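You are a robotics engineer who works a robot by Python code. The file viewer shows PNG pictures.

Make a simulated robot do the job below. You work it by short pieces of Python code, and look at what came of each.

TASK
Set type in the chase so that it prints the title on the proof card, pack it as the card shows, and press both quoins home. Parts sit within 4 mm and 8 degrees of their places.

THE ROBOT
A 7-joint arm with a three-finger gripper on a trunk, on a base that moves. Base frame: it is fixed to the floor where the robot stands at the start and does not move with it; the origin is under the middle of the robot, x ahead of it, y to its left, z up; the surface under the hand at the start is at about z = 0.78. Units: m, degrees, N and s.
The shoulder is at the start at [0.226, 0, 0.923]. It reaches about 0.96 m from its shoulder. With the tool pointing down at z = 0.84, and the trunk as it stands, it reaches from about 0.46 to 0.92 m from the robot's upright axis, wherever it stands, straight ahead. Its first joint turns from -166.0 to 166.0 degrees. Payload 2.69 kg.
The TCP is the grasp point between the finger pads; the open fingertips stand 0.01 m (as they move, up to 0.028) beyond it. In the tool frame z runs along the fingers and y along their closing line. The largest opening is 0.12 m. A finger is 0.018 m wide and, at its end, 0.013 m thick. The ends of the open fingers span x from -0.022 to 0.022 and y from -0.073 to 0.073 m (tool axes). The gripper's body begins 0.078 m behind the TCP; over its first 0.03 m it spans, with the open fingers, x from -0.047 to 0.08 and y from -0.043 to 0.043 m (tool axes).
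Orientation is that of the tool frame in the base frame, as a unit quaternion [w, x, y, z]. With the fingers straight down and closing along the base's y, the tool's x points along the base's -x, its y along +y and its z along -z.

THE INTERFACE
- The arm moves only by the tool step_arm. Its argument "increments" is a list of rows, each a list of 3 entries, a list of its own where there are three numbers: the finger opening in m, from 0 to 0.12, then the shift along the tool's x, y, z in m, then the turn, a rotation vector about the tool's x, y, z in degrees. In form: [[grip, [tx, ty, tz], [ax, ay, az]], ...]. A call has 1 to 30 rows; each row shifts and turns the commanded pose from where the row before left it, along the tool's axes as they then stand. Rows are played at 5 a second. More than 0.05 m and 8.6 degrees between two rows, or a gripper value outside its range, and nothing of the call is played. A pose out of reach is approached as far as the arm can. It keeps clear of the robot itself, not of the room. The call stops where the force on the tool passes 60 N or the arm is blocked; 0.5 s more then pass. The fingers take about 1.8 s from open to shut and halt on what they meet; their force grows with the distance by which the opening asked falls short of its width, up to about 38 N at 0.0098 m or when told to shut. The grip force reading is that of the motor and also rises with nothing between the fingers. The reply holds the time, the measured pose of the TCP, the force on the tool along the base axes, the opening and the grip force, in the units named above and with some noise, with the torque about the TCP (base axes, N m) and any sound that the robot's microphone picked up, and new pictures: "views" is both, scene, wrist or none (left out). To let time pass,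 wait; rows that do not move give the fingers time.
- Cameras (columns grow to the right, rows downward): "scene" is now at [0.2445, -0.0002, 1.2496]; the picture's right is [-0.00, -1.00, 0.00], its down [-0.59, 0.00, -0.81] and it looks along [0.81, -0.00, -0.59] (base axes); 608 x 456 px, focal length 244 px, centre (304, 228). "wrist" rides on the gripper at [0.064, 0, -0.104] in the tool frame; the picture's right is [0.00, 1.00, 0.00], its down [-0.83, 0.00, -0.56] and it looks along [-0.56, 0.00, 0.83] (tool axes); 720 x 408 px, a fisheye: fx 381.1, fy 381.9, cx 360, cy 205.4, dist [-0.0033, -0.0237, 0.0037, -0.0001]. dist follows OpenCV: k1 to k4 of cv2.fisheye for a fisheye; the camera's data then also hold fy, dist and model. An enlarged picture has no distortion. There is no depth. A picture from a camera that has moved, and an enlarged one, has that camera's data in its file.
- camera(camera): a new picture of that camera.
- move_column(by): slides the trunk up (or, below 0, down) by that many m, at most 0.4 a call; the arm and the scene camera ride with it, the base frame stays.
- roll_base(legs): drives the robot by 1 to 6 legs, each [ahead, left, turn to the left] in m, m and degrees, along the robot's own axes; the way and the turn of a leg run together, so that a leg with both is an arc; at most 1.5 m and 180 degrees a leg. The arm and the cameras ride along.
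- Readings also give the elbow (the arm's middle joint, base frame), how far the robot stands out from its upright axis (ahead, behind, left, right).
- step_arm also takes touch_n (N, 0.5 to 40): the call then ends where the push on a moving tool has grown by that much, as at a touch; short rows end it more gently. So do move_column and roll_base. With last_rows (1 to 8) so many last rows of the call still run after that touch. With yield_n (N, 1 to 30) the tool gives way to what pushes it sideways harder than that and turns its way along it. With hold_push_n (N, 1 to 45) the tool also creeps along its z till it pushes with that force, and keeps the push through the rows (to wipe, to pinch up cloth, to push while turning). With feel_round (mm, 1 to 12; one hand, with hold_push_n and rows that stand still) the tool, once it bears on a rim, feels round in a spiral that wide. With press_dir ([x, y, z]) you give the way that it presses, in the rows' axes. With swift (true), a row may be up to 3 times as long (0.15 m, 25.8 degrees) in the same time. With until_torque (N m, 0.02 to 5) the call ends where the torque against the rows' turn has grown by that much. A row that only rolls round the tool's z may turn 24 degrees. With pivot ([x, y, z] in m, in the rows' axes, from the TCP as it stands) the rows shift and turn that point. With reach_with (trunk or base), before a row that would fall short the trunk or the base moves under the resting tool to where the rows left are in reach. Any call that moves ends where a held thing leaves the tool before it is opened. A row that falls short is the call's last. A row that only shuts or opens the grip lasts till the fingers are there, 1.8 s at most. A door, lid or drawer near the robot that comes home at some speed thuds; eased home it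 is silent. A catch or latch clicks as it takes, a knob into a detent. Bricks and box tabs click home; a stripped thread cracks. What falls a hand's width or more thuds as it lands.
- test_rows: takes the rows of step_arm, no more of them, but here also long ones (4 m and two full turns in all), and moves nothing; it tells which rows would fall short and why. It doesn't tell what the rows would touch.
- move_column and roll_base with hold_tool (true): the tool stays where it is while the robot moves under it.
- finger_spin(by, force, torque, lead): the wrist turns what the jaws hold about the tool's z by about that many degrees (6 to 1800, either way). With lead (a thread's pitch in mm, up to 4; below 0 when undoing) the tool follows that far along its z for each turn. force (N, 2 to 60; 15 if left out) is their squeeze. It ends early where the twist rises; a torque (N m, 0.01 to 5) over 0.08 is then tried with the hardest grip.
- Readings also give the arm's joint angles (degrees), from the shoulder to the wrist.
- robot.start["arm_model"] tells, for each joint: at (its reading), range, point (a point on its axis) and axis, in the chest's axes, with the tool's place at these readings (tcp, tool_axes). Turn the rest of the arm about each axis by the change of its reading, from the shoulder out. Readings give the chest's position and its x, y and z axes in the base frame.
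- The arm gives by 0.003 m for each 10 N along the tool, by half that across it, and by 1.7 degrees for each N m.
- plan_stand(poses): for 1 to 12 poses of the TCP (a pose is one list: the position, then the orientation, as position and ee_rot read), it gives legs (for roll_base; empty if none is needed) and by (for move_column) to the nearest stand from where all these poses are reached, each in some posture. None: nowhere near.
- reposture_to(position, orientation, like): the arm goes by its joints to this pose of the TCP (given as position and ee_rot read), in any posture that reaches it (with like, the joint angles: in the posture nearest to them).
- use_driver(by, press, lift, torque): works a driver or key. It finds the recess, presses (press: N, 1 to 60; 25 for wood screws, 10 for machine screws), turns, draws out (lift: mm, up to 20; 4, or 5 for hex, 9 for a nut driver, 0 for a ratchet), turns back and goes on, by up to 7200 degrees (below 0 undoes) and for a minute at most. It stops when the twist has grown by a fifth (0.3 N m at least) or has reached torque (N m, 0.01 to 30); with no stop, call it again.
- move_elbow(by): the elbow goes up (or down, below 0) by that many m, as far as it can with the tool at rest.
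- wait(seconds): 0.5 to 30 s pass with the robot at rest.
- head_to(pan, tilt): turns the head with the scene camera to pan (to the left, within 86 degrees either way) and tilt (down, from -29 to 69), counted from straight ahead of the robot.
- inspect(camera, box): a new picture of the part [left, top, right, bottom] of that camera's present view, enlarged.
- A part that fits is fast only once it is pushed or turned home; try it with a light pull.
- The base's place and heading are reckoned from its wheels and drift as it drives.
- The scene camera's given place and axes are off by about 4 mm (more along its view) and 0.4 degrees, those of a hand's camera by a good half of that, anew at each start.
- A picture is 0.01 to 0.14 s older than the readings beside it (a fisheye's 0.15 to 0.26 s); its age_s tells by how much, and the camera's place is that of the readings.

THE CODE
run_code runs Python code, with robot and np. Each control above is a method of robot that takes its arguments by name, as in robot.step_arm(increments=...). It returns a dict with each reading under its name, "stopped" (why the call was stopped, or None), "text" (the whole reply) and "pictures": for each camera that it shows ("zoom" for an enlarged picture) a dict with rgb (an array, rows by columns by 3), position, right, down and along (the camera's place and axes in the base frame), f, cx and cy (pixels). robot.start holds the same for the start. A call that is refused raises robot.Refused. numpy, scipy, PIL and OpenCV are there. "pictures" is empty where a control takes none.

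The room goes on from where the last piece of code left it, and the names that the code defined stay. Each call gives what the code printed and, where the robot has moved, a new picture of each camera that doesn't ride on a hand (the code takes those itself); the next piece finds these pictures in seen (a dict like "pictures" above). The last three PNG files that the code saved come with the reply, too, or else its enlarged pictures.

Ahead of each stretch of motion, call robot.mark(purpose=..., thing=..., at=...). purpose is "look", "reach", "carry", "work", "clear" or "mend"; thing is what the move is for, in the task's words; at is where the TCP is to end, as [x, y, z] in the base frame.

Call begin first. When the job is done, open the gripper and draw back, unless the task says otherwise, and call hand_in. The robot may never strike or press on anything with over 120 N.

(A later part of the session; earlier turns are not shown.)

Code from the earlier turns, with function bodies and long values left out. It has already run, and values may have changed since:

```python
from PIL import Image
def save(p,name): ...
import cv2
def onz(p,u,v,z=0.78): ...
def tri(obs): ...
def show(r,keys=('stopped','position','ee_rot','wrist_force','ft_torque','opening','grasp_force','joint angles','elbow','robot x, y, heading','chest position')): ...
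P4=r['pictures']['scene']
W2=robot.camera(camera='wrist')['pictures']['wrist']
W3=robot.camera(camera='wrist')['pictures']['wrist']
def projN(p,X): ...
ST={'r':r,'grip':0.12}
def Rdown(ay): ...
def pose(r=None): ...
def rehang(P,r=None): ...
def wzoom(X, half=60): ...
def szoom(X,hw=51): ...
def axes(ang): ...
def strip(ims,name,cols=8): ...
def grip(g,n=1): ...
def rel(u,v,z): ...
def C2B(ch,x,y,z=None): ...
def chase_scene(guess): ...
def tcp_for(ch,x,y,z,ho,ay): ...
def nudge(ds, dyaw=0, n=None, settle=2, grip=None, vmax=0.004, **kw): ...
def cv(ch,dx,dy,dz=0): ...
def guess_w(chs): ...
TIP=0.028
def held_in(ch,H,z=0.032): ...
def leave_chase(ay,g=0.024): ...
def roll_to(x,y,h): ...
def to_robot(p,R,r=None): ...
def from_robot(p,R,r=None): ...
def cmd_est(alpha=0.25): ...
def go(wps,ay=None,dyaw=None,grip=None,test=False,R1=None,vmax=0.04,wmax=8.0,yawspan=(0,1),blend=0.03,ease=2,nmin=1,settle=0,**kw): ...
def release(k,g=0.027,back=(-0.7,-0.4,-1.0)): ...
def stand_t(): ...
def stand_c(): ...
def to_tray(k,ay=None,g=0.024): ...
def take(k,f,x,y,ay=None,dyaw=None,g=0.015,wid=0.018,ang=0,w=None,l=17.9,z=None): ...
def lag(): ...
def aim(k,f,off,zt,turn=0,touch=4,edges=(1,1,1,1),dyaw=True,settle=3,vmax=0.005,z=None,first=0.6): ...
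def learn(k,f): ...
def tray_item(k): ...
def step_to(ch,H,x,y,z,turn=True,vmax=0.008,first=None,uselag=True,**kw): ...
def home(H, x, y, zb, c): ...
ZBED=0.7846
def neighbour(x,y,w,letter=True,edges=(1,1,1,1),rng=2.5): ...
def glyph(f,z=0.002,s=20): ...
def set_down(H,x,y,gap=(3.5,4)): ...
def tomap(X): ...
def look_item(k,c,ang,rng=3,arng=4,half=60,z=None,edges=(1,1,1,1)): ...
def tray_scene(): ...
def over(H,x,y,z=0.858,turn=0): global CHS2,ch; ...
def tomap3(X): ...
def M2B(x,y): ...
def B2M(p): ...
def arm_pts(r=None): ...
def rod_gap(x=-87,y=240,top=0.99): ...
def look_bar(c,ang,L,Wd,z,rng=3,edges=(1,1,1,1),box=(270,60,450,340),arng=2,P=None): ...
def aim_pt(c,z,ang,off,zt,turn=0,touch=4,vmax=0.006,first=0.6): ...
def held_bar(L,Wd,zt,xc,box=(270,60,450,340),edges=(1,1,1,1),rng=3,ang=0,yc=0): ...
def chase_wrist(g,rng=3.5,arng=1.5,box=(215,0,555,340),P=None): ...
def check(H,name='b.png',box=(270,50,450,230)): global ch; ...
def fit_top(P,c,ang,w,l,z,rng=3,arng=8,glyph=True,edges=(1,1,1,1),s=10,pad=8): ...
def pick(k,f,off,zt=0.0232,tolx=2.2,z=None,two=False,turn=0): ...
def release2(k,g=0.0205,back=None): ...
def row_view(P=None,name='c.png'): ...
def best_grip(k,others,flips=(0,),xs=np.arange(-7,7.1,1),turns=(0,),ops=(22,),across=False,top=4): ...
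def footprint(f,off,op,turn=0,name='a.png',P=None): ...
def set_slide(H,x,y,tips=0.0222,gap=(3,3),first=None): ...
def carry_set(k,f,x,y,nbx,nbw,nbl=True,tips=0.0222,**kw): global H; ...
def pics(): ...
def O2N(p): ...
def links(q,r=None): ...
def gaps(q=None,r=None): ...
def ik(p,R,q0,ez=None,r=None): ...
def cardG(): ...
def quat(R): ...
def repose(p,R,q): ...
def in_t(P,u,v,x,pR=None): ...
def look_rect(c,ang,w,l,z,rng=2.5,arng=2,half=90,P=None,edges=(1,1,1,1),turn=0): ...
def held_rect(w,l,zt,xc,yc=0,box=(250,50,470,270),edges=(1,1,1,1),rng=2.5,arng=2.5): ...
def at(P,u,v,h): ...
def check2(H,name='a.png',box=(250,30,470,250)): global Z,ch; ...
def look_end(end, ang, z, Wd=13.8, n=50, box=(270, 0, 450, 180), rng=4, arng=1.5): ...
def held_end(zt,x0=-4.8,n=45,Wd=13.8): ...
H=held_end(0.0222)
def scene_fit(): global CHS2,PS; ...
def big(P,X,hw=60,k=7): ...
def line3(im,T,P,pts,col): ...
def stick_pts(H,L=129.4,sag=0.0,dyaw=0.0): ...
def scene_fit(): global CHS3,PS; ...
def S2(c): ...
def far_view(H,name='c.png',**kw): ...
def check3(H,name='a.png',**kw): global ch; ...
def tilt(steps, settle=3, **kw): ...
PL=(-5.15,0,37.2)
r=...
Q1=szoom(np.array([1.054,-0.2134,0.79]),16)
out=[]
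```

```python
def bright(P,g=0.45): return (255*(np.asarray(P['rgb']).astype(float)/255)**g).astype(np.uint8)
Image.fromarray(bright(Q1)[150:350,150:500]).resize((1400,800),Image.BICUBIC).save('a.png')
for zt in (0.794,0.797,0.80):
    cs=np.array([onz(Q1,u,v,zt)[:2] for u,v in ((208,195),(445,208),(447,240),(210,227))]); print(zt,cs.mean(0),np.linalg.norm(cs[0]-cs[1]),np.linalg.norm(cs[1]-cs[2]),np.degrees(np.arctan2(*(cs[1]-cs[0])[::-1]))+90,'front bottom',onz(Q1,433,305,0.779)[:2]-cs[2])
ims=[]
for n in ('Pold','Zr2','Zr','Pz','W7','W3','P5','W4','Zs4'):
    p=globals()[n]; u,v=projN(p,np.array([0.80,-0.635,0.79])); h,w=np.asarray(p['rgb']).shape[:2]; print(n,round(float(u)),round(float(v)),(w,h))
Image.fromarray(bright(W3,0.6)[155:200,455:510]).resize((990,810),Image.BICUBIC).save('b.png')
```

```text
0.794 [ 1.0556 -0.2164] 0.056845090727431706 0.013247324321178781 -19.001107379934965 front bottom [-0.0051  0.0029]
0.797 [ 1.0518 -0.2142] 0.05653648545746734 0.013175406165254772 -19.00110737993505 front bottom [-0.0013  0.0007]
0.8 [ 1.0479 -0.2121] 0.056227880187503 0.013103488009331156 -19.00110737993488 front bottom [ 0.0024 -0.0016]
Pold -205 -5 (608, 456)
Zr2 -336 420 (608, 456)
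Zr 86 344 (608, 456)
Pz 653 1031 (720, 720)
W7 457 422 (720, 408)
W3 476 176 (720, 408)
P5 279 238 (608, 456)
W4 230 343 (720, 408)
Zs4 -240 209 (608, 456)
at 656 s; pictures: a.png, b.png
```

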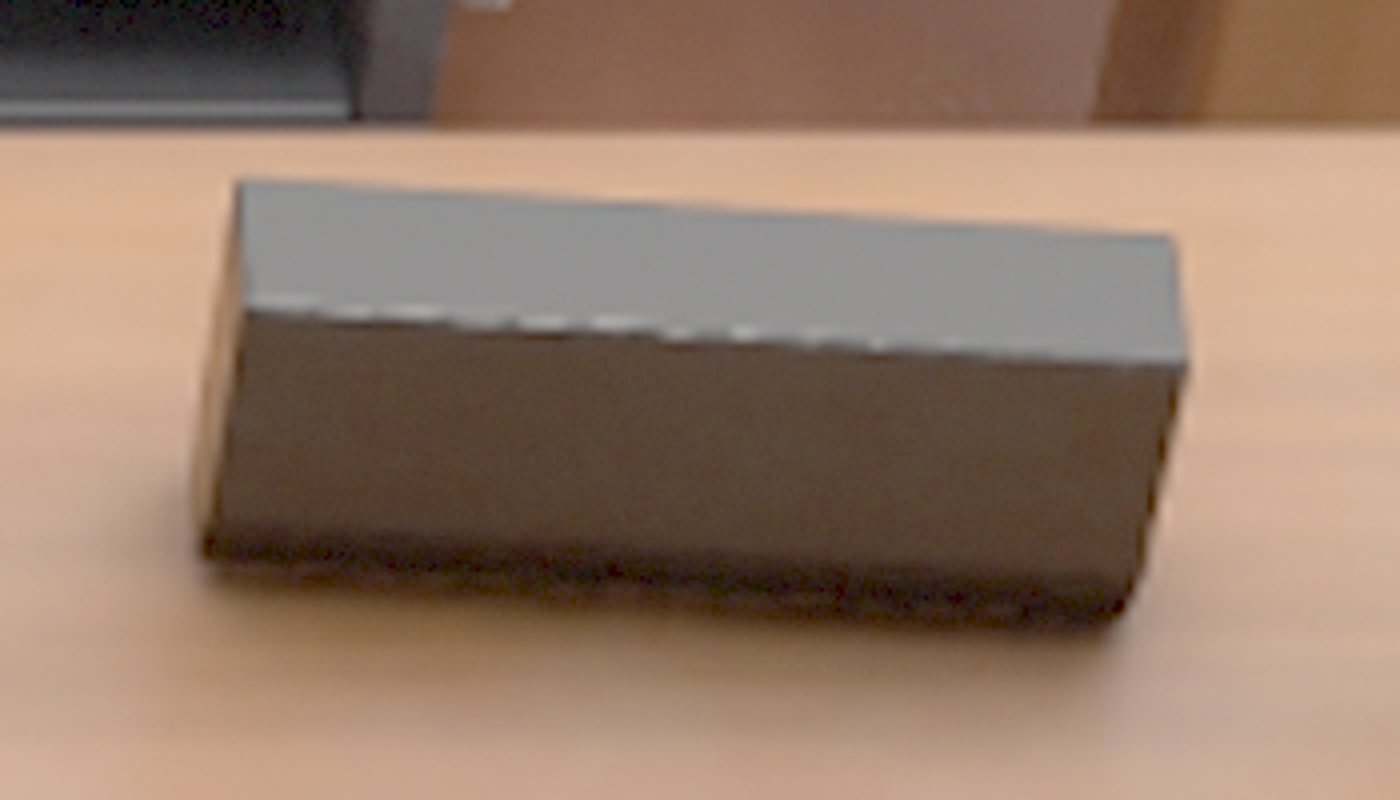

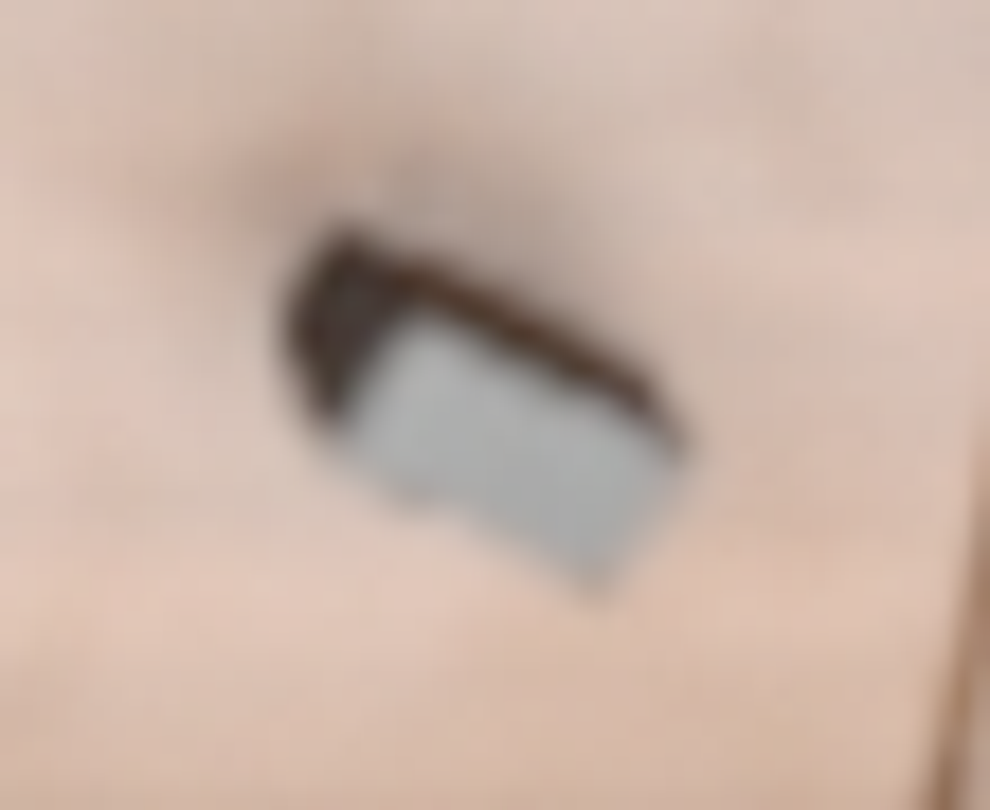

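```python
px=lambda u,v:(455+u/18-0.5,155+v/18-0.5)
cs=np.array([onz(W3,*px(u,v),0.798)[:2] for u,v in ((420,315),(690,455),(600,595),(335,445))]); d=(cs[1]+cs[2]-cs[0]-cs[3])/2
print(cs.mean(0),np.degrees(np.arctan2(d[1],d[0])),np.linalg.norm(d),np.linalg.norm(cs[0]-cs[3]))
qs=M2B(-298,197); qa=np.degrees(np.arctan2(d[1],d[0]))-90+ST['trayT'][3]; print(qs,qa)
def fake(x,y,h):
    c,s=np.cos(np.radians(h)),np.sin(np.radians(h)); return {'chest axes':[[c,s,0],[-s,c,0],[0,0,1]],'chest position':[x+0.126*c,y+0.126*s,1.028]}
rod=np.array([[*M2B(-87,240),z] for z in np.linspace(0.8,0.99,15)])
xt,yt,ht=stand_t(); rt,up=axes(ht)
for du,dr in ((0,0),(0,0.08),(0,0.14),(0.03,0.1),(-0.03,0.08)):
    b=np.array([xt,yt])+du*up+dr*rt; rr=fake(*b,ht)
    q,e=ik(np.array([*qs,0.82]),Rdown(qa+180),np.array([-50,95,85,100,85,90,40.]),1.04,rr); S=links(q,rr)[0]
    print(du,dr,b.round(3),q.round(0),round(e,3),gaps(q,rr),round(np.linalg.norm(S[:,None]-rod[None],axis=2).min(),3))
```

```text
[ 0.8018 -0.6276] 55.88099821175628 0.026686345163226845 0.012246013603298316
[ 0.7126 -0.6816] -41.36900178824372
0 0 [-0.04  -0.576] [-57.  92.  88.  95.  88.  92.  78.] 0.0 [0.045, 0.068] 0.215
0 0.08 [-0.06  -0.653] [-63.  92.  88.  91.  88.  92.  89.] 0.0 [0.085, 0.068] 0.215
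0 0.14 [-0.076 -0.711] [-66.  92.  88.  85.  88.  92.  97.] 0.0 [0.115, 0.068] 0.215
0.03 0.1 [-0.036 -0.68 ] [-69.  92.  88.  96.  88.  92.  89.] 0.0 [0.086, 0.068] 0.215
-0.03 0.08 [-0.089 -0.646] [-58.  92.  88.  83.  89.  92.  92.] 0.0 [0.095, 0.068] 0.215
at 656 s; pictures: none, as the robot has not moved
```

```python
leave_chase(qa+180,g=0.025); print(ST['r']['elbow'],gaps())
robot.mark(purpose='reach',thing='side quoin',at=[*qs,0.821])
bq=np.array([xt,yt])+0.115*rt
if not ST['r']['stopped'] and ST['r']['elbow'][2]>1.16:
    r=roll_to(*bq,ht); show(r,('stopped','robot x, y, heading','position'))
    P=tray_scene(); save(P,'b.png'); qs=M2B(-298,197); print(qs)
    Wp=robot.camera(camera='wrist')['pictures']['wrist']; save(Wp,'a.png')
```

```text
stopped: None | position: [0.7242, -0.0521, 1.117] | joint angles: [-38.0, 120.3, 68.7, 91.6, 57.3, 107.4, 53.4]
[0.6284, 0.2729, 1.2253] [0.072, 0.444]
stopped: None | robot x, y, heading: [-0.057, -0.686, -14.4] | position: [0.547, -0.9772, 1.1173]
tray match 0.45 shift [-125.4419  -29.1875] turn -7.75
[ 0.7151 -0.6934]
at 667 s; pictures: scene, c.png, b.png, a.png
```

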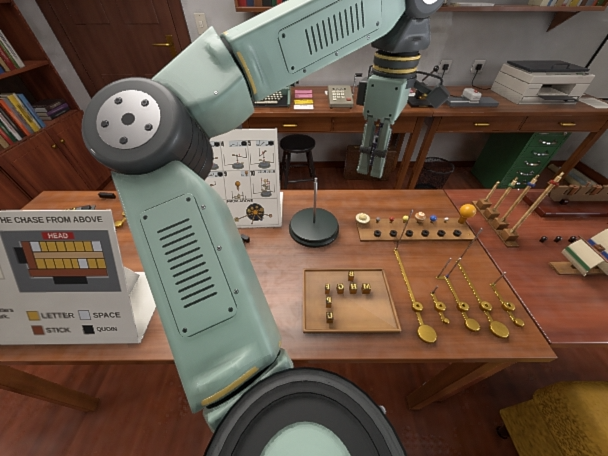

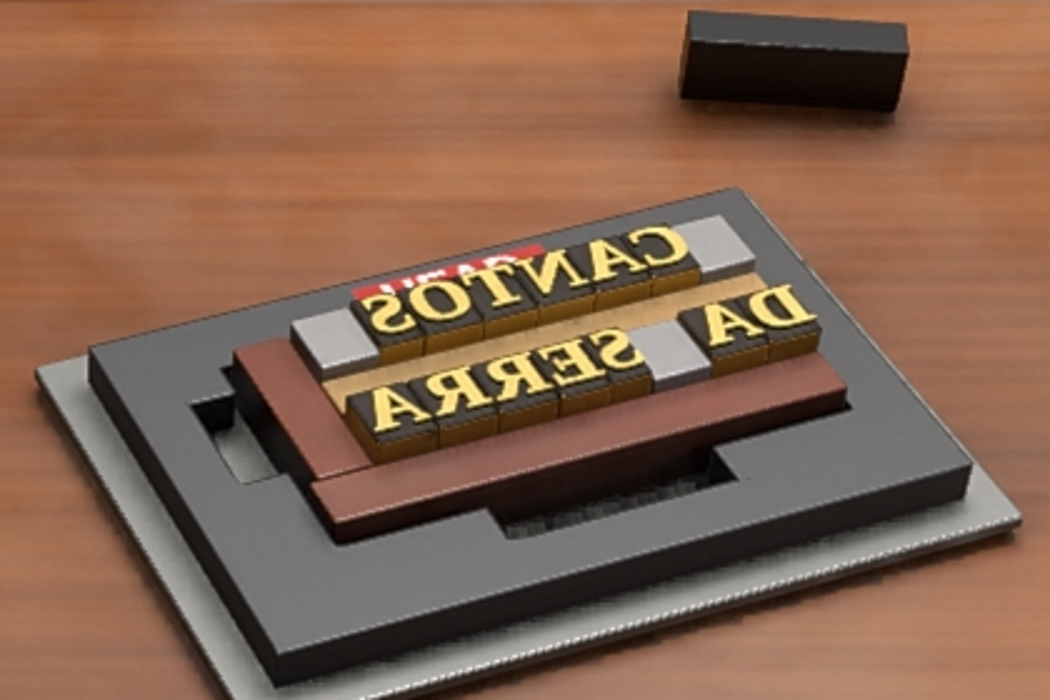

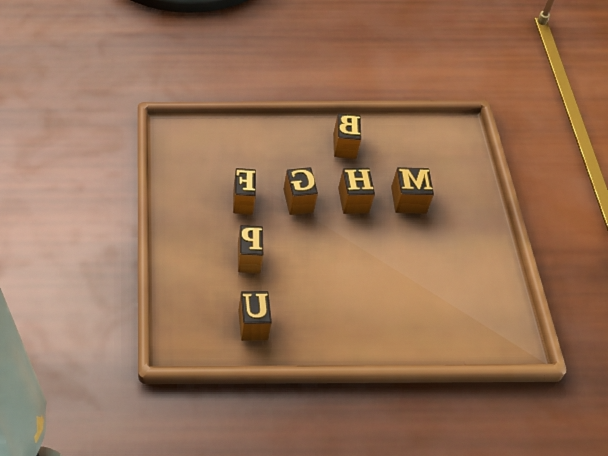

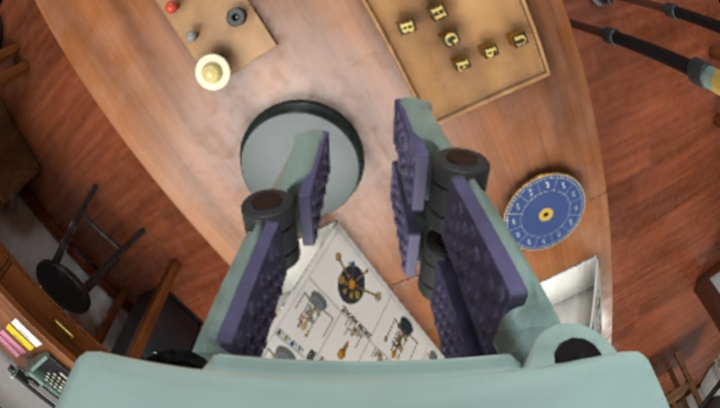

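```python
Zq=szoom(np.array([*qs,0.79]),24); save(Zq,'a.png'); print(projN(Zq,np.array([*qs,0.798])))
Sc=robot.camera(camera='scene')['pictures']['scene']
print('orrery card bottom right',onz(Sc,279,227,0.78),'rod foot',onz(Sc,315,221,0.80),M2B(-87,240),'proof card bottom right',onz(Sc,136,343,0.78),'top right',onz(Sc,112,210,1.05),O2N([0.667,-0.43,1.052]))
p=pose()[0]; q=np.array(ST['r']['joint angles']); rod=np.array([[*M2B(-87,240),z] for z in np.linspace(0.8,0.99,15)])
for X in ([p[0]+0.07,p[1]+0.17,1.07],[qs[0]-0.02,qs[1]-0.02,0.98],[*qs,0.88],[*qs,0.82]):
    q,e=ik(np.array(X),Rdown(qa+180),q,(1.028+X[2]+0.235)/2+0.02); S=links(q)[0]; print(np.round(X,3),q.round(0),round(e,3),gaps(q),round(np.linalg.norm(S[:,None]-rod[None],axis=2).min(),3))
```

```text
[306.3325 206.0661]
orrery card bottom right [ 0.747  -0.8062  0.78  ] rod foot [ 0.7253 -0.9227  0.8   ] [ 0.7015 -0.9083] proof card bottom right [ 0.4627 -0.4323  0.78  ] top right [ 0.5938 -0.4849  1.05  ] [ 0.5997 -0.4873  1.052 ]
[ 0.617 -0.807  1.07 ] [-60. 113.  69.  96.  64. 107.  73.] 0.0 [0.234, 0.257] 0.154
[ 0.695 -0.713  0.98 ] [-64. 106.  80.  88.  74. 100.  90.] 0.0 [0.172, 0.159] 0.195
[ 0.715 -0.693  0.88 ] [-65.  99.  87.  89.  81.  93.  92.] 0.0 [0.118, 0.095] 0.215
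[ 0.715 -0.693  0.82 ] [-65.  95.  91.  90.  86.  89.  91.] 0.0 [0.105, 0.064] 0.215
at 667 s; pictures: a.png
```

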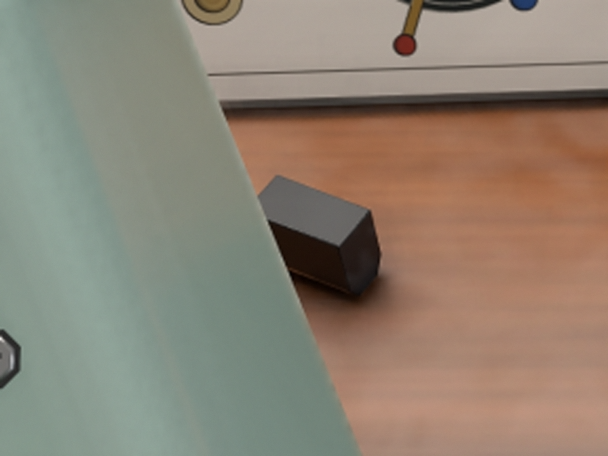

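```python
cs=np.array([onz(Zq,u,v,0.798)[:2] for u,v in ((278,176),(371,210),(339,246))]); qs=(cs[0]+cs[2])/2+[-0.003,0.002]; d=cs[0]-cs[1]; qa=np.degrees(np.arctan2(d[1],d[0]))-90; print(qs,qa,np.linalg.norm(d),np.linalg.norm(cs[1]-cs[2]))
p=pose()[0]; h=np.array([*qs,0.858])
r=go([[p[0]+0.09,p[1]+0.22,1.05],h+[-0.005,-0.005,0.08],h],ay=qa+180,blend=0.06,settle=3); show(r,('stopped','position','wrist_force','joint angles','elbow')); print(gaps())
Z=wzoom([*qs,0.798],60); Image.fromarray(bright(Z,0.6)).save('a.png')
Image.fromarray(bright(Zq,0.5)[150:330,230:420]).resize((950,900),Image.BICUBIC).save('b.png')
```

```text
[ 0.7105 -0.6917] -39.07293262888402 0.027081580499785613 0.013137266416139786
stopped: None | position: [0.7132, -0.6944, 0.8565] | wrist_force: [-1.1, -0.5, -0.3] | joint angles: [-64.8, 95.1, 86.5, 90.2, 84.6, 93.6, 89.3] | elbow: [0.4147, -0.4881, 1.0685]
[0.11, 0.086]
at 670 s; pictures: scene, a.png, b.png
```

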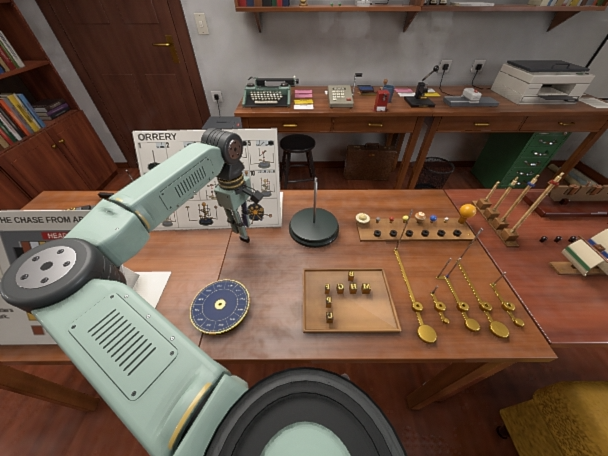

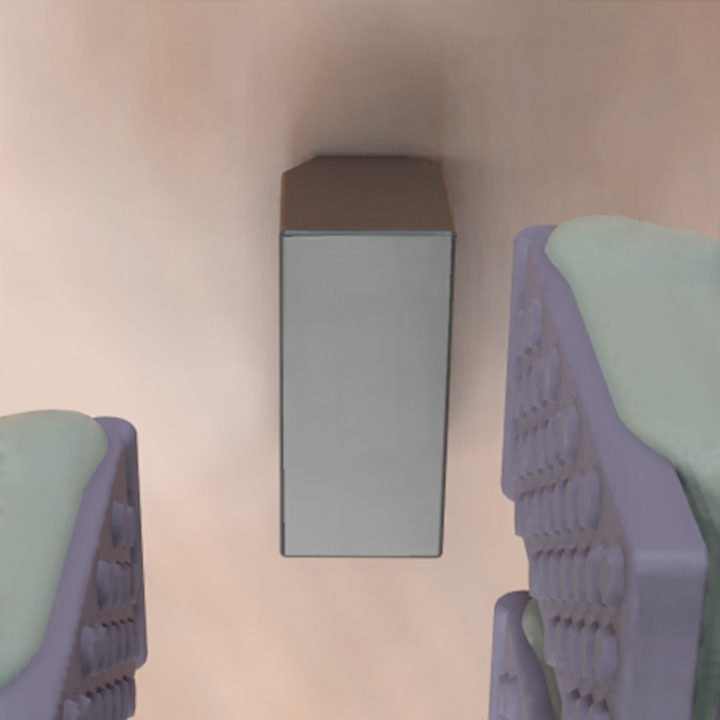

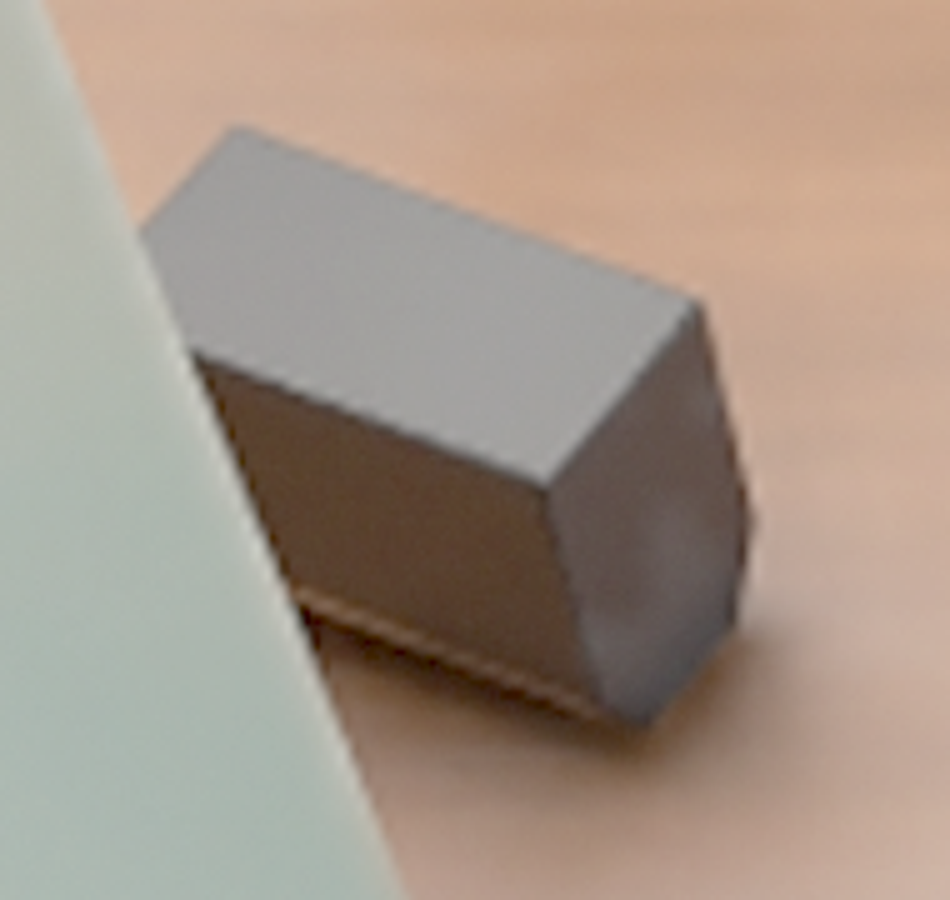

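```python
p,R=pose(); b1=onz(Z,318,156,0.779); b2=onz(Z,410,156,0.779); xb=(R.T@(b1-p))[0]*1000
print('bottom width',1000*np.linalg.norm(b1-b2),xb)
for u,v in ((318,156),(282,174),(442,175),(280,231),(456,232)): print(in_t(Z,u,v,xb))
zt=in_t(Z,368,231.5,xb)[2]; ZQ=p[2]-zt/1000; print('top z',ZQ)
cs=np.array([onz(Z,u,v,ZQ)[:2] for u,v in ((280,231),(456,232),(443,557),(280,556))]); print(np.linalg.norm(cs[0]-cs[1]),np.linalg.norm(cs[1]-cs[2]))
f=look_rect(cs.mean(0),qa,27.5,13.8,ZQ,P=Z); strip([f['im']],'a.png')
```

```text
bottom width 7.746563488009519 11.564664429372206
[11.6  0.  77.5]
[11.6 -3.  72.4]
[11.6 10.2 72.3]
[11.6 -2.9 57.8]
[11.6 10.5 57.7]
top z 0.7987000000000001
0.013475683220803955 0.02748476241073226
in tool [-2.21  3.73 57.81] yaw off -0.1 size 27.7 13.7 score 16.0
at 670 s; pictures: a.png
```

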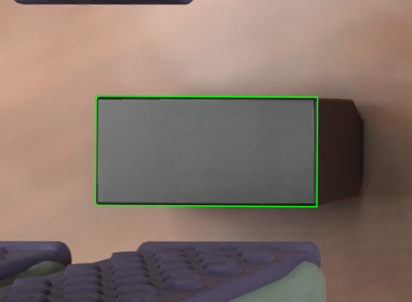

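```python
ZQ=0.7980
f=look_rect(f['c'],f['ang'],27.8,13.8,ZQ,P=Z)
r=aim_pt(f['c'],ZQ,f['ang'],(0,0),0.0226,touch=3,vmax=0.006,first=0.6); print(gaps())
f=look_rect(f['c'],f['ang'],27.8,13.8,ZQ,half=70); strip([f['im'],cv2.resize(np.asarray(f['P']['rgb']).astype(np.uint8),(460,460))],'a.png')
```

```text
in tool [-2.49  3.73 58.51] yaw off -0.1 size 27.75 13.69 score 15.9
asked [-2.5  3.7 35.9] lag [-0.1  2.7 -1.1] None [-0.6, -0.6, -0.1]
[0.102, 0.069]
in tool [ 1.    0.57 23.  ] yaw off -0.1 size 27.75 13.63 score 16.5
at 672 s; pictures: scene, a.png
```

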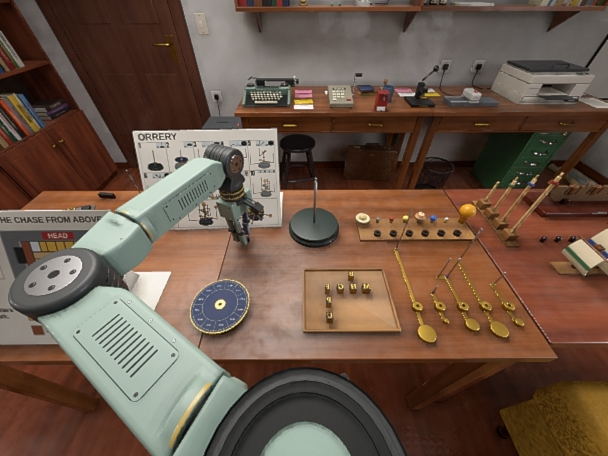

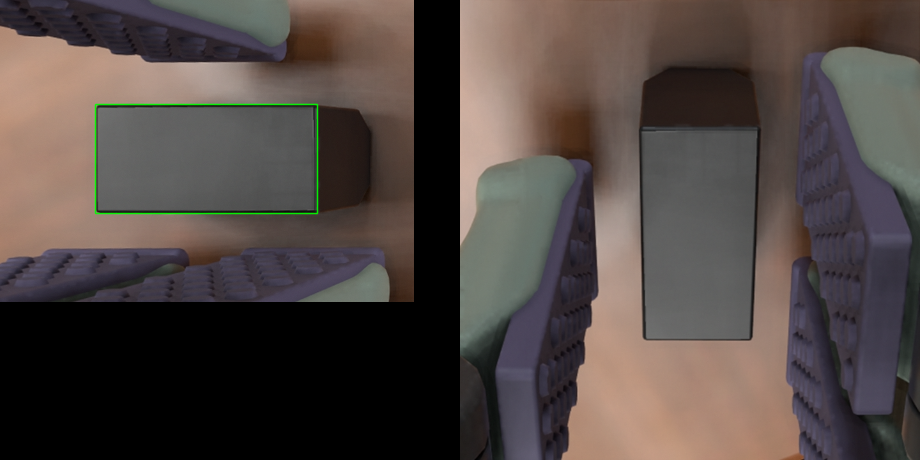

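```python
r=grip(0.0085,2); show(r,('wrist_force','opening','grasp_force'))
H=held_rect(27.8,13.8,0.0233,1.0,box=(290,70,430,210)); strip([H['im']],'a.png')
FW=(0.240,0.200,-13.5); rr=fake(*FW); ql=np.array([1.049,-0.212])
for X,ay in (([*ql,0.87],161),([*ql,0.821],161),([0.935,-0.02,0.83],97.3),([0.915,-0.10,0.83],187.3)):
    q,e=ik(np.array(X),Rdown(ay),np.array([-20,95,90,50,85,90,40.]),1.05,rr); print(X,q.round(0),round(e,3),gaps(q,rr))
print('rod top',tri([(W2,404/2,660/2),(P4,340+447/8,170+120/8)]))
```

```text
wrist_force: [-0.6, 0.1, -0.2] | opening: 0.0139 | grasp_force: 16.9
held centre [ 0.87 -0.02] turned 0.1 size 27.74 12.78 score 14.5
[np.float64(1.049), np.float64(-0.212), 0.87] [-4. 92. 79. 44. 96. 99. 56.] 0.0 [0.145, 0.217]
[np.float64(1.049), np.float64(-0.212), 0.821] [-5. 94. 93. 46. 85. 91. 55.] 0.0 [0.151, 0.217]
[0.935, -0.02, 0.83] [-46.  93.  87. 103.  86.  92. 102.] 0.0 [0.237, 0.39]
[0.915, -0.1, 0.83] [-35.  93.  87.  99.  86.  92.   4.] 0.0 [0.199, 0.308]
rod top (array([ 1.1727, -0.2834,  0.7853]), [array([ 4.8, -9.6]), array([ 2.6, -5.1])])
at 673 s; pictures: scene, a.png
```

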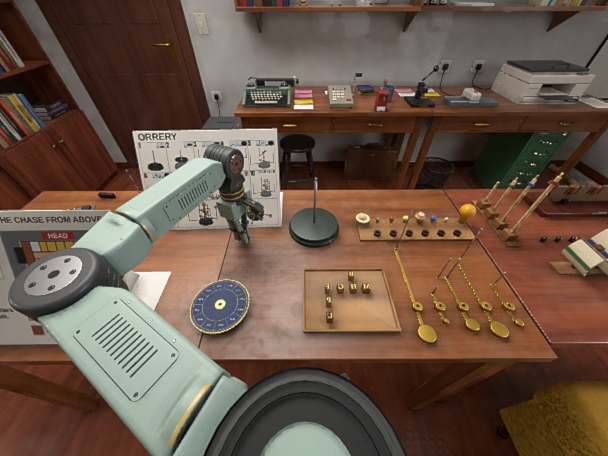

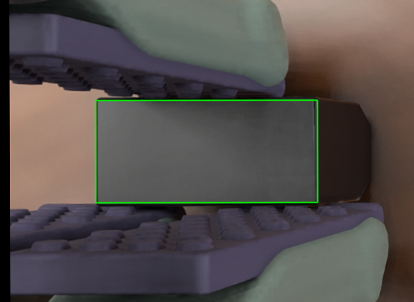

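```python
H.update(h=0.020,k='sideq',dang=0.0,turn=-90); p=pose()[0]
robot.mark(purpose='carry',thing='side quoin to its pocket in the chase',at=list(C2B(CHS2,np.array(-134.5),np.array(-24.0),0.835)))
r=go([p+[-0.004,-0.004,0.09],[p[0]-0.07,p[1]-0.08,1.06],rel(0.66,-0.14,1.115)],ay=CHS2['ang']+90,blend=0.06,yawspan=(0.3,1)); show(r,('stopped','position','opening','joint angles','elbow'))
H2=held_rect(27.8,13.4,0.0233,1.0,box=(290,70,430,210))
if not r['stopped'] and r['elbow'][2]>1.16 and H2['score']>9:
    r=roll_to(0.235,0.200,-13.7); show(r,('stopped','opening','robot x, y, heading'))
    CHS2,P=chase_scene(CHS2); print('scene chase',CHS2['o'],round(CHS2['ang'],2),round(CHS2['score'],2)); save(P,'b.png')
```

```text
stopped: None | position: [0.5493, -0.9854, 1.1195] | opening: 0.0139 | joint angles: [-35.2, 117.9, 67.2, 89.9, 59.7, 109.9, 92.4] | elbow: [0.4639, -0.6637, 1.2141]
held centre [0.92 0.17] turned 0.84 size 27.96 13.35 score 13.8
stopped: None | opening: 0.0139 | robot x, y, heading: [0.2273, 0.1845, -13.7]
scene chase [ 0.9834 -0.1748] 6.66 4.51
at 685 s; pictures: scene, b.png
```

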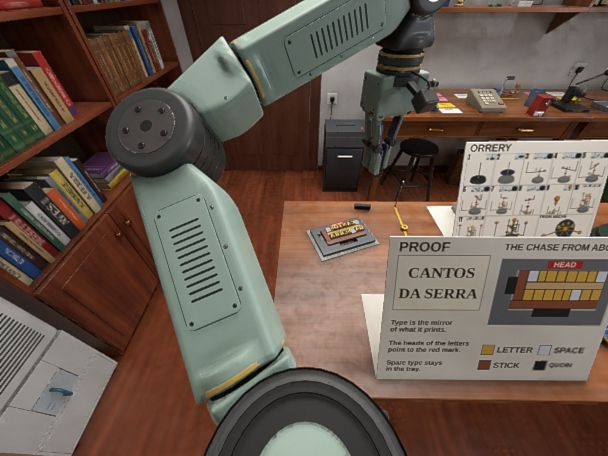

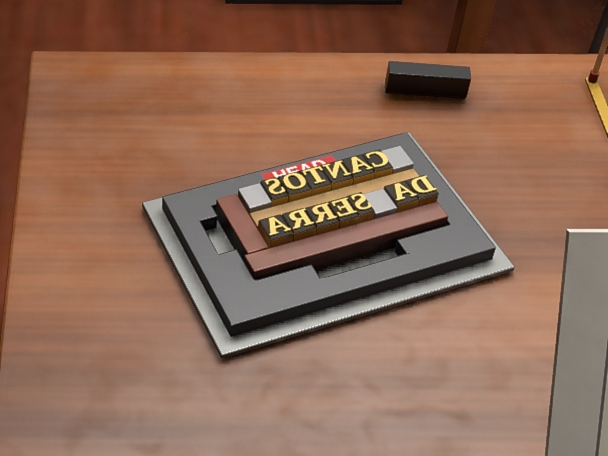

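```python
H['ho']=np.array([0.9,0.0]); g=guess_w(CHS2); ay=g['ang']+90; h=tcp_for(g,-135.0,-24.1,0.851,H['ho'],ay)
r=go([h+[-0.015,0.0,0.12],h+[0,0,0.04],h],ay=ay,blend=0.06,settle=3); show(r,('stopped','position','wrist_force','joint angles'))
ch=chase_wrist(g,box=(190,0,530,340)); c,a=held_in(ch,H)
Z=rehang(robot.inspect(camera='wrist',box=[280,40,440,200])['pictures']['zoom']); strip([ch['im'],bright(Z,0.7)],'a.png')
```

```text
stopped: None | position: [0.9391, -0.0406, 0.8524] | wrist_force: [0.5, -0.2, -1.0] | joint angles: [-44.1, 95.3, 86.7, 98.2, 84.0, 92.2, 105.0]
chase [ 0.9806 -0.1724] 6.71 moved [ 0.67 -0.38 -0.08] dz 0.8 score 3.39 40
held centre in the chase [-135.54  -26.87] turned 0.4 tilt [-0.21 -0.36] z 0.8524
at 687 s; pictures: scene, a.png
```

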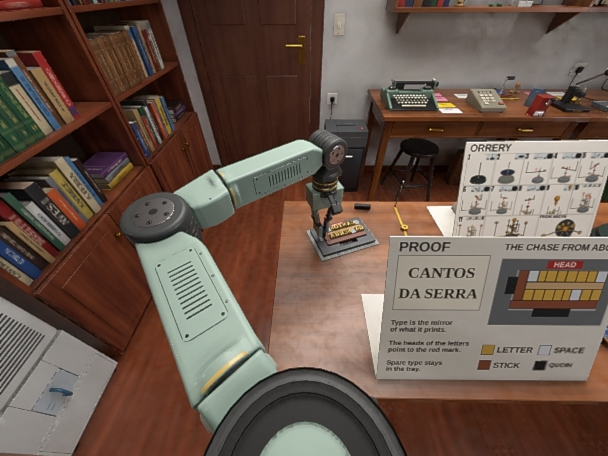

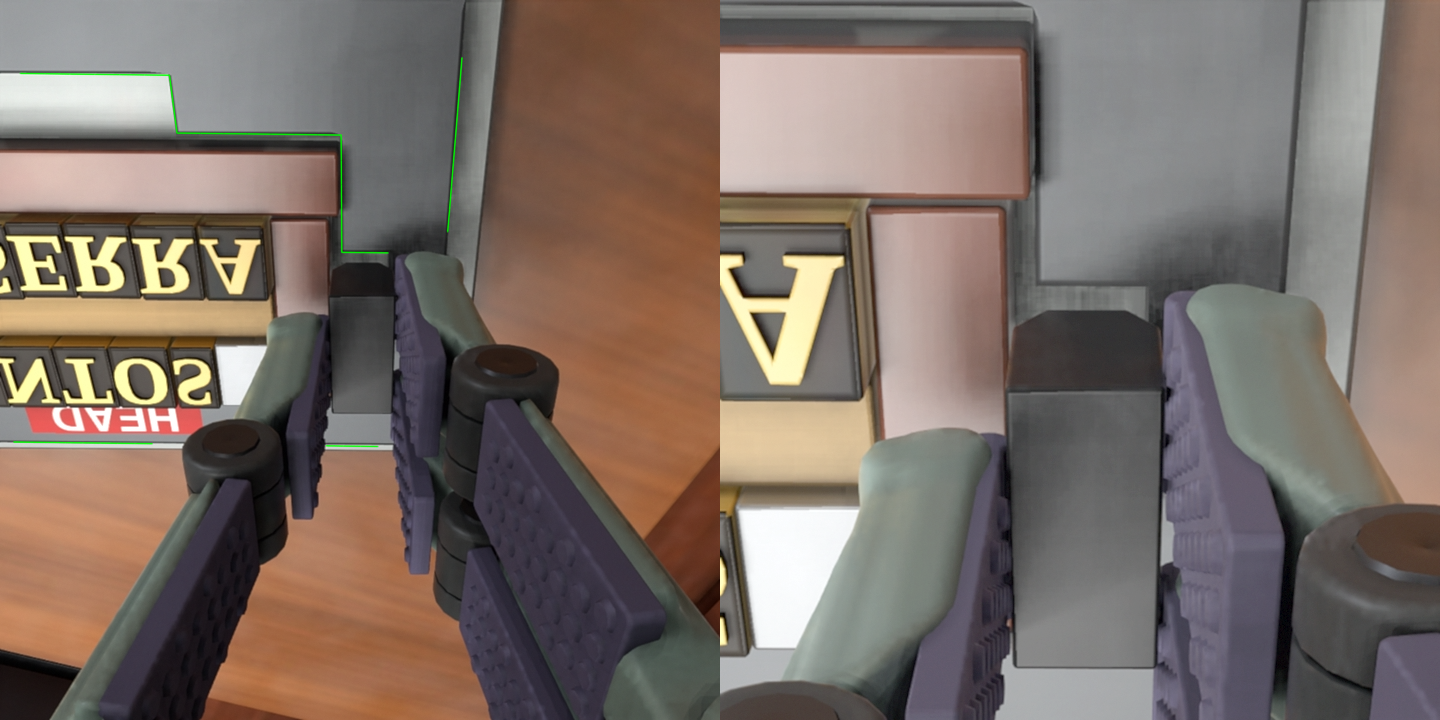

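```python
def checkq(H,name='a.png',box=(280,40,440,200),cbox=(190,0,530,340)):
    global ch,Z
    ch=chase_wrist(ch,rng=3,arng=0.8,box=cbox); c,a=held_in(ch,H,z=H['zt']+H['h']); zz=pose()[0][2]-ch['dz']-ZBED; print('   bottom over bed',round(1000*(zz-H['zt']-H['h']),1),'tips over bed',round(1000*(zz-TIP),1))
    Z=rehang(robot.inspect(camera='wrist',box=list(box))['pictures']['zoom']); strip([ch['im'],bright(Z,0.7)],name); return c,a
step_to(ch,H,-134.7,-24.1,ZBED+0.0233+0.020+0.0135,touch_n=3,first=0.5,vmax=0.005); c,a=checkq(H)
```

```text
lag [ 2.4  0.5 -1. ] stopped None | force right, head, up [-0.6 -0.1  0. ]
chase [ 0.9807 -0.1709] 6.65 moved [-1.91  0.75  0.14] dz 1.2 score 3.27 38
held centre in the chase [-134.64  -24.9 ] turned 0.46 tilt [-0.32 -0.36] z 0.8435
   bottom over bed 14.4 tips over bed 29.7
at 689 s; pictures: scene, a.png
```

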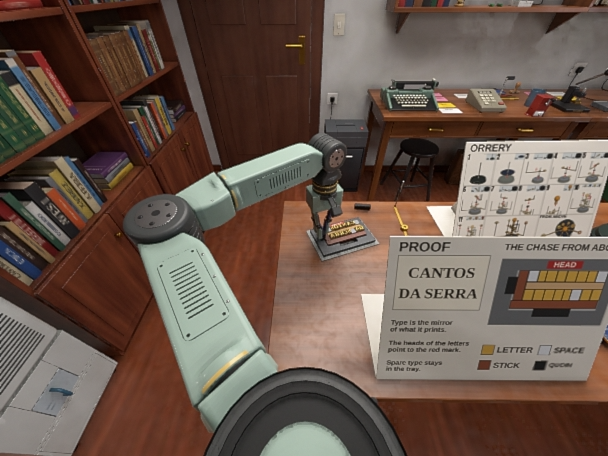

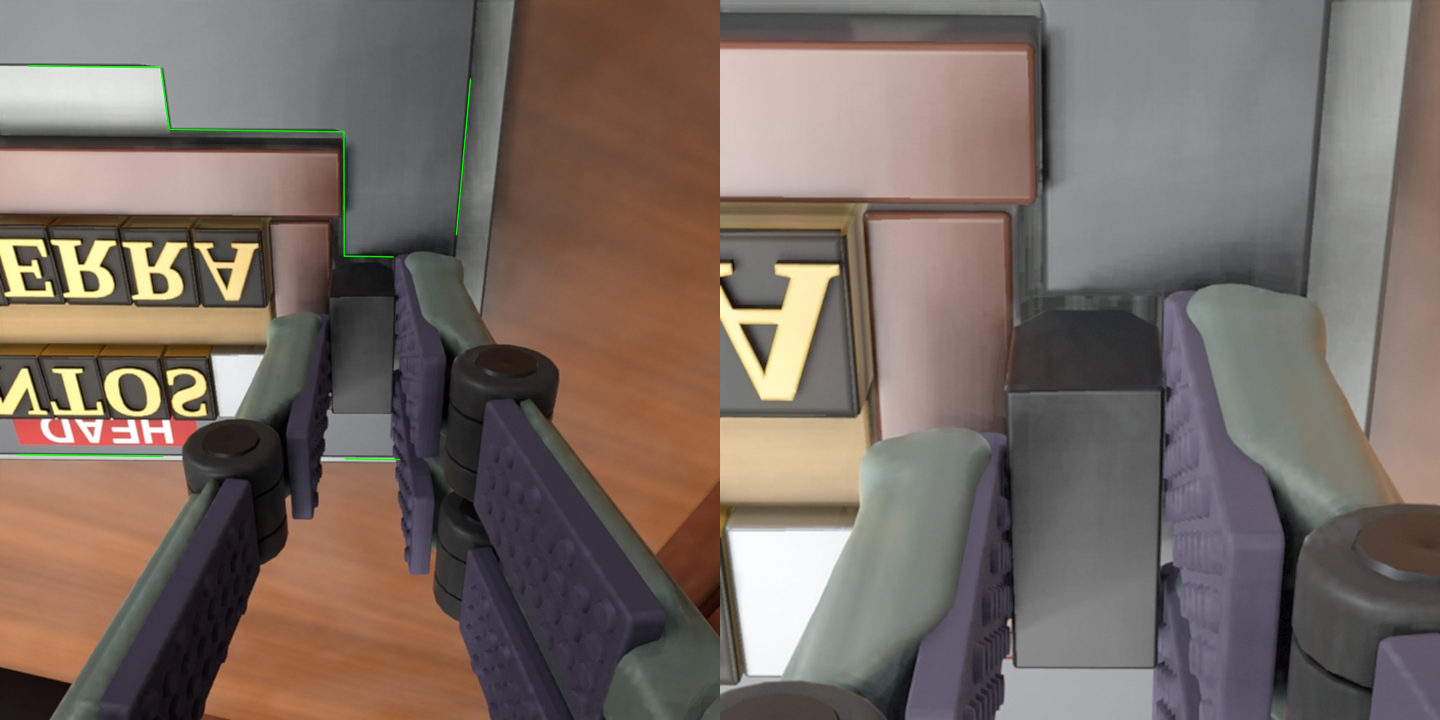

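```python
def rep(r):
    F=np.array(r.get('mean force',r['wrist_force'])); rt,up=axes(ch['ang']); print('stopped',r['stopped'],'| force right, head, up',np.round([F[:2]@rt,F[:2]@up,F[2]],1),r['ft_torque'],'z',r['position'][2],r['opening'],r.get('sound',''))
r=nudge([cv(ch,0,0.8,-1.0),cv(ch,0,0,-10.0)],dyaw=-0.4,vmax=0.0017,settle=3,touch_n=6); rep(r); c,a=checkq(H)
```

```text
stopped None | force right, head, up [-1.   0.8 -0.5] [0.07, -0.03, 0.02] z 0.833 0.0139 
chase [ 0.9808 -0.1724] 6.81 moved [1.1  0.53 0.43] dz 1.6 score 3.55 34
held centre in the chase [-133.65  -24.24] turned -0.39 tilt [-0.22 -0.24] z 0.833
   bottom over bed 3.5 tips over bed 18.8
at 691 s; pictures: scene, a.png
```

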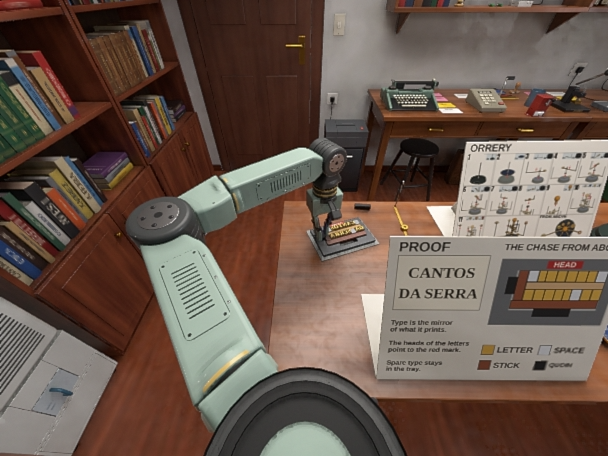

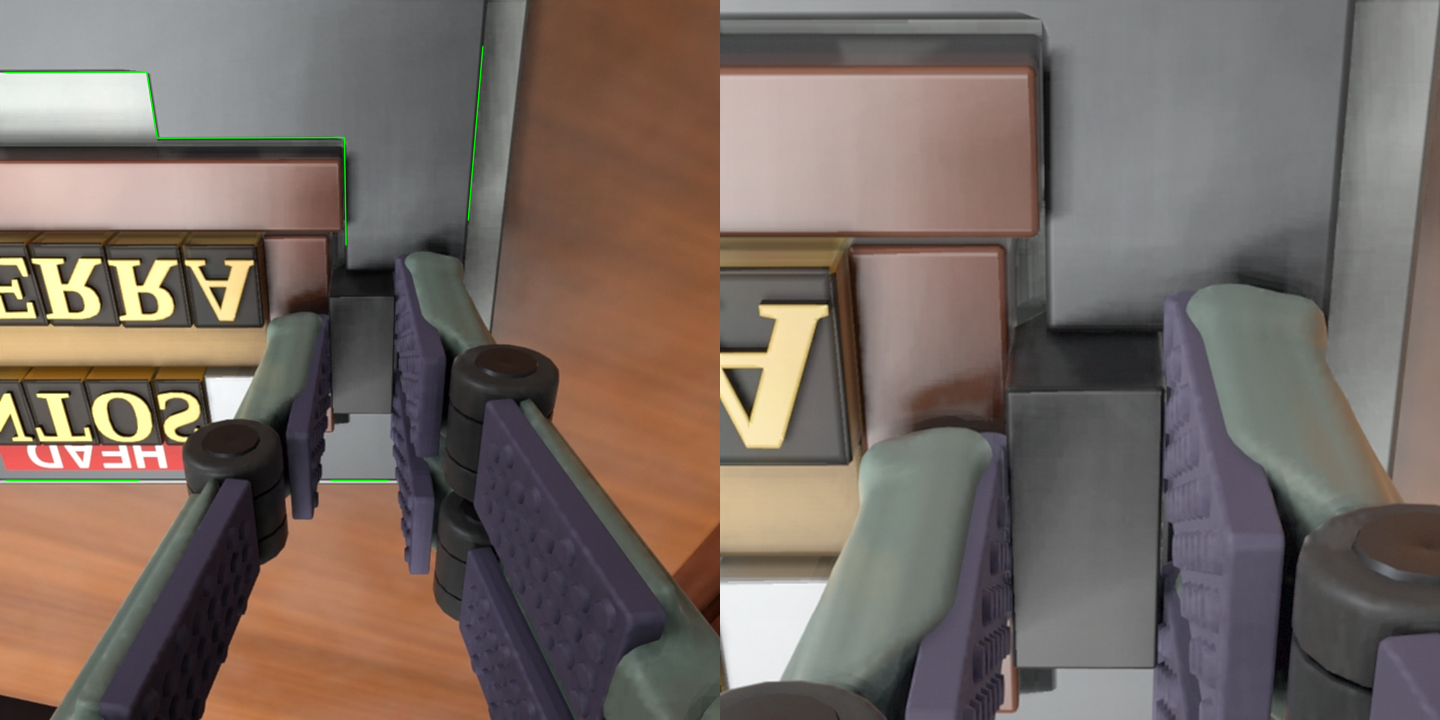

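```python
r=nudge([cv(ch,-0.2,0,-3.3)],vmax=0.0009,settle=3,touch_n=6); rep(r); print(r['text'][:0]); c,a=checkq(H)
```

```text
stopped None | force right, head, up [-1.3  0.1  3.4] [0.0, 0.0, -0.01] z 0.8291 0.0139 

chase [ 0.9795 -0.1721] 6.11 moved [-1.07  0.19 -0.51] dz 0.4 score 3.56 32
held centre in the chase [-134.14  -24.92] turned 0.32 tilt [-0.2  -0.47] z 0.8291
   bottom over bed 0.8 tips over bed 16.1
at 692 s; pictures: scene, a.png
```

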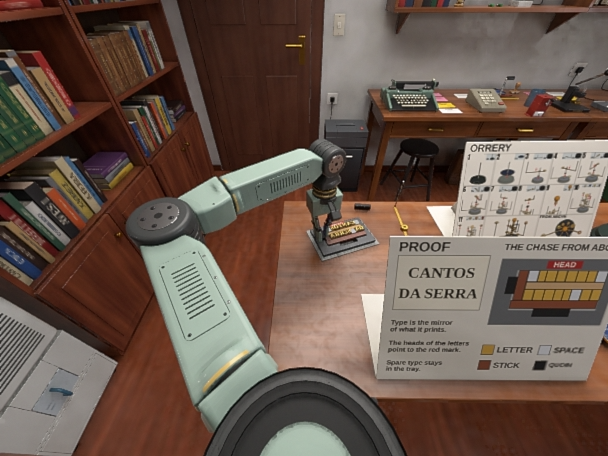

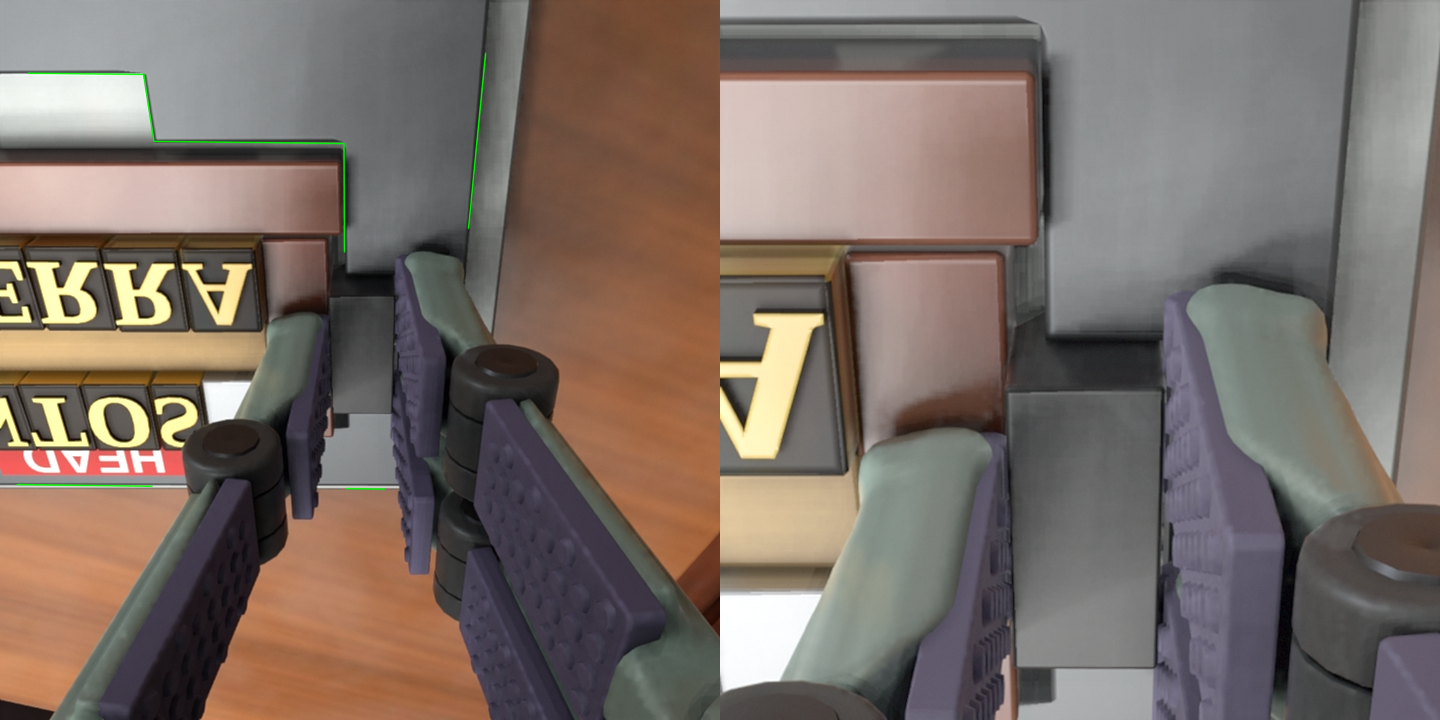

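```python
robot.mark(purpose='clear',thing='side quoin in its pocket',at=list(pose()[0]+[0,0,0.014]))
nudge([0,0,0.6],n=1,settle=0); r=grip(0.0156,2); rep(r)
r=nudge([cv(ch,-0.3,0,14.0)],vmax=0.006,settle=2); rep(r)
ch=chase_wrist(ch,rng=3,arng=1,box=(190,0,530,340)); Z=rehang(robot.inspect(camera='wrist',box=[280,30,440,190])['pictures']['zoom']); strip([ch['im'],bright(Z,0.7)],'a.png')
PS=szoom(C2B(CHS2,-125.,-30.,0.80),22); Image.fromarray(bright(PS,0.7)).resize((1216,912),Image.BICUBIC).save('b.png')
```

```text
stopped None | force right, head, up [-2.1  0.6  2.3] [-0.01, -0.02, -0.03] z 0.8297 0.0156 
stopped None | force right, head, up [-0.  -0.2 -0. ] [0.02, 0.02, 0.01] z 0.8432 0.0159 
chase [ 0.981  -0.1712] 6.55 moved [-0.79  1.06  0.67] dz 1.2 score 3.29 37
at 695 s; pictures: scene, a.png, b.png
```

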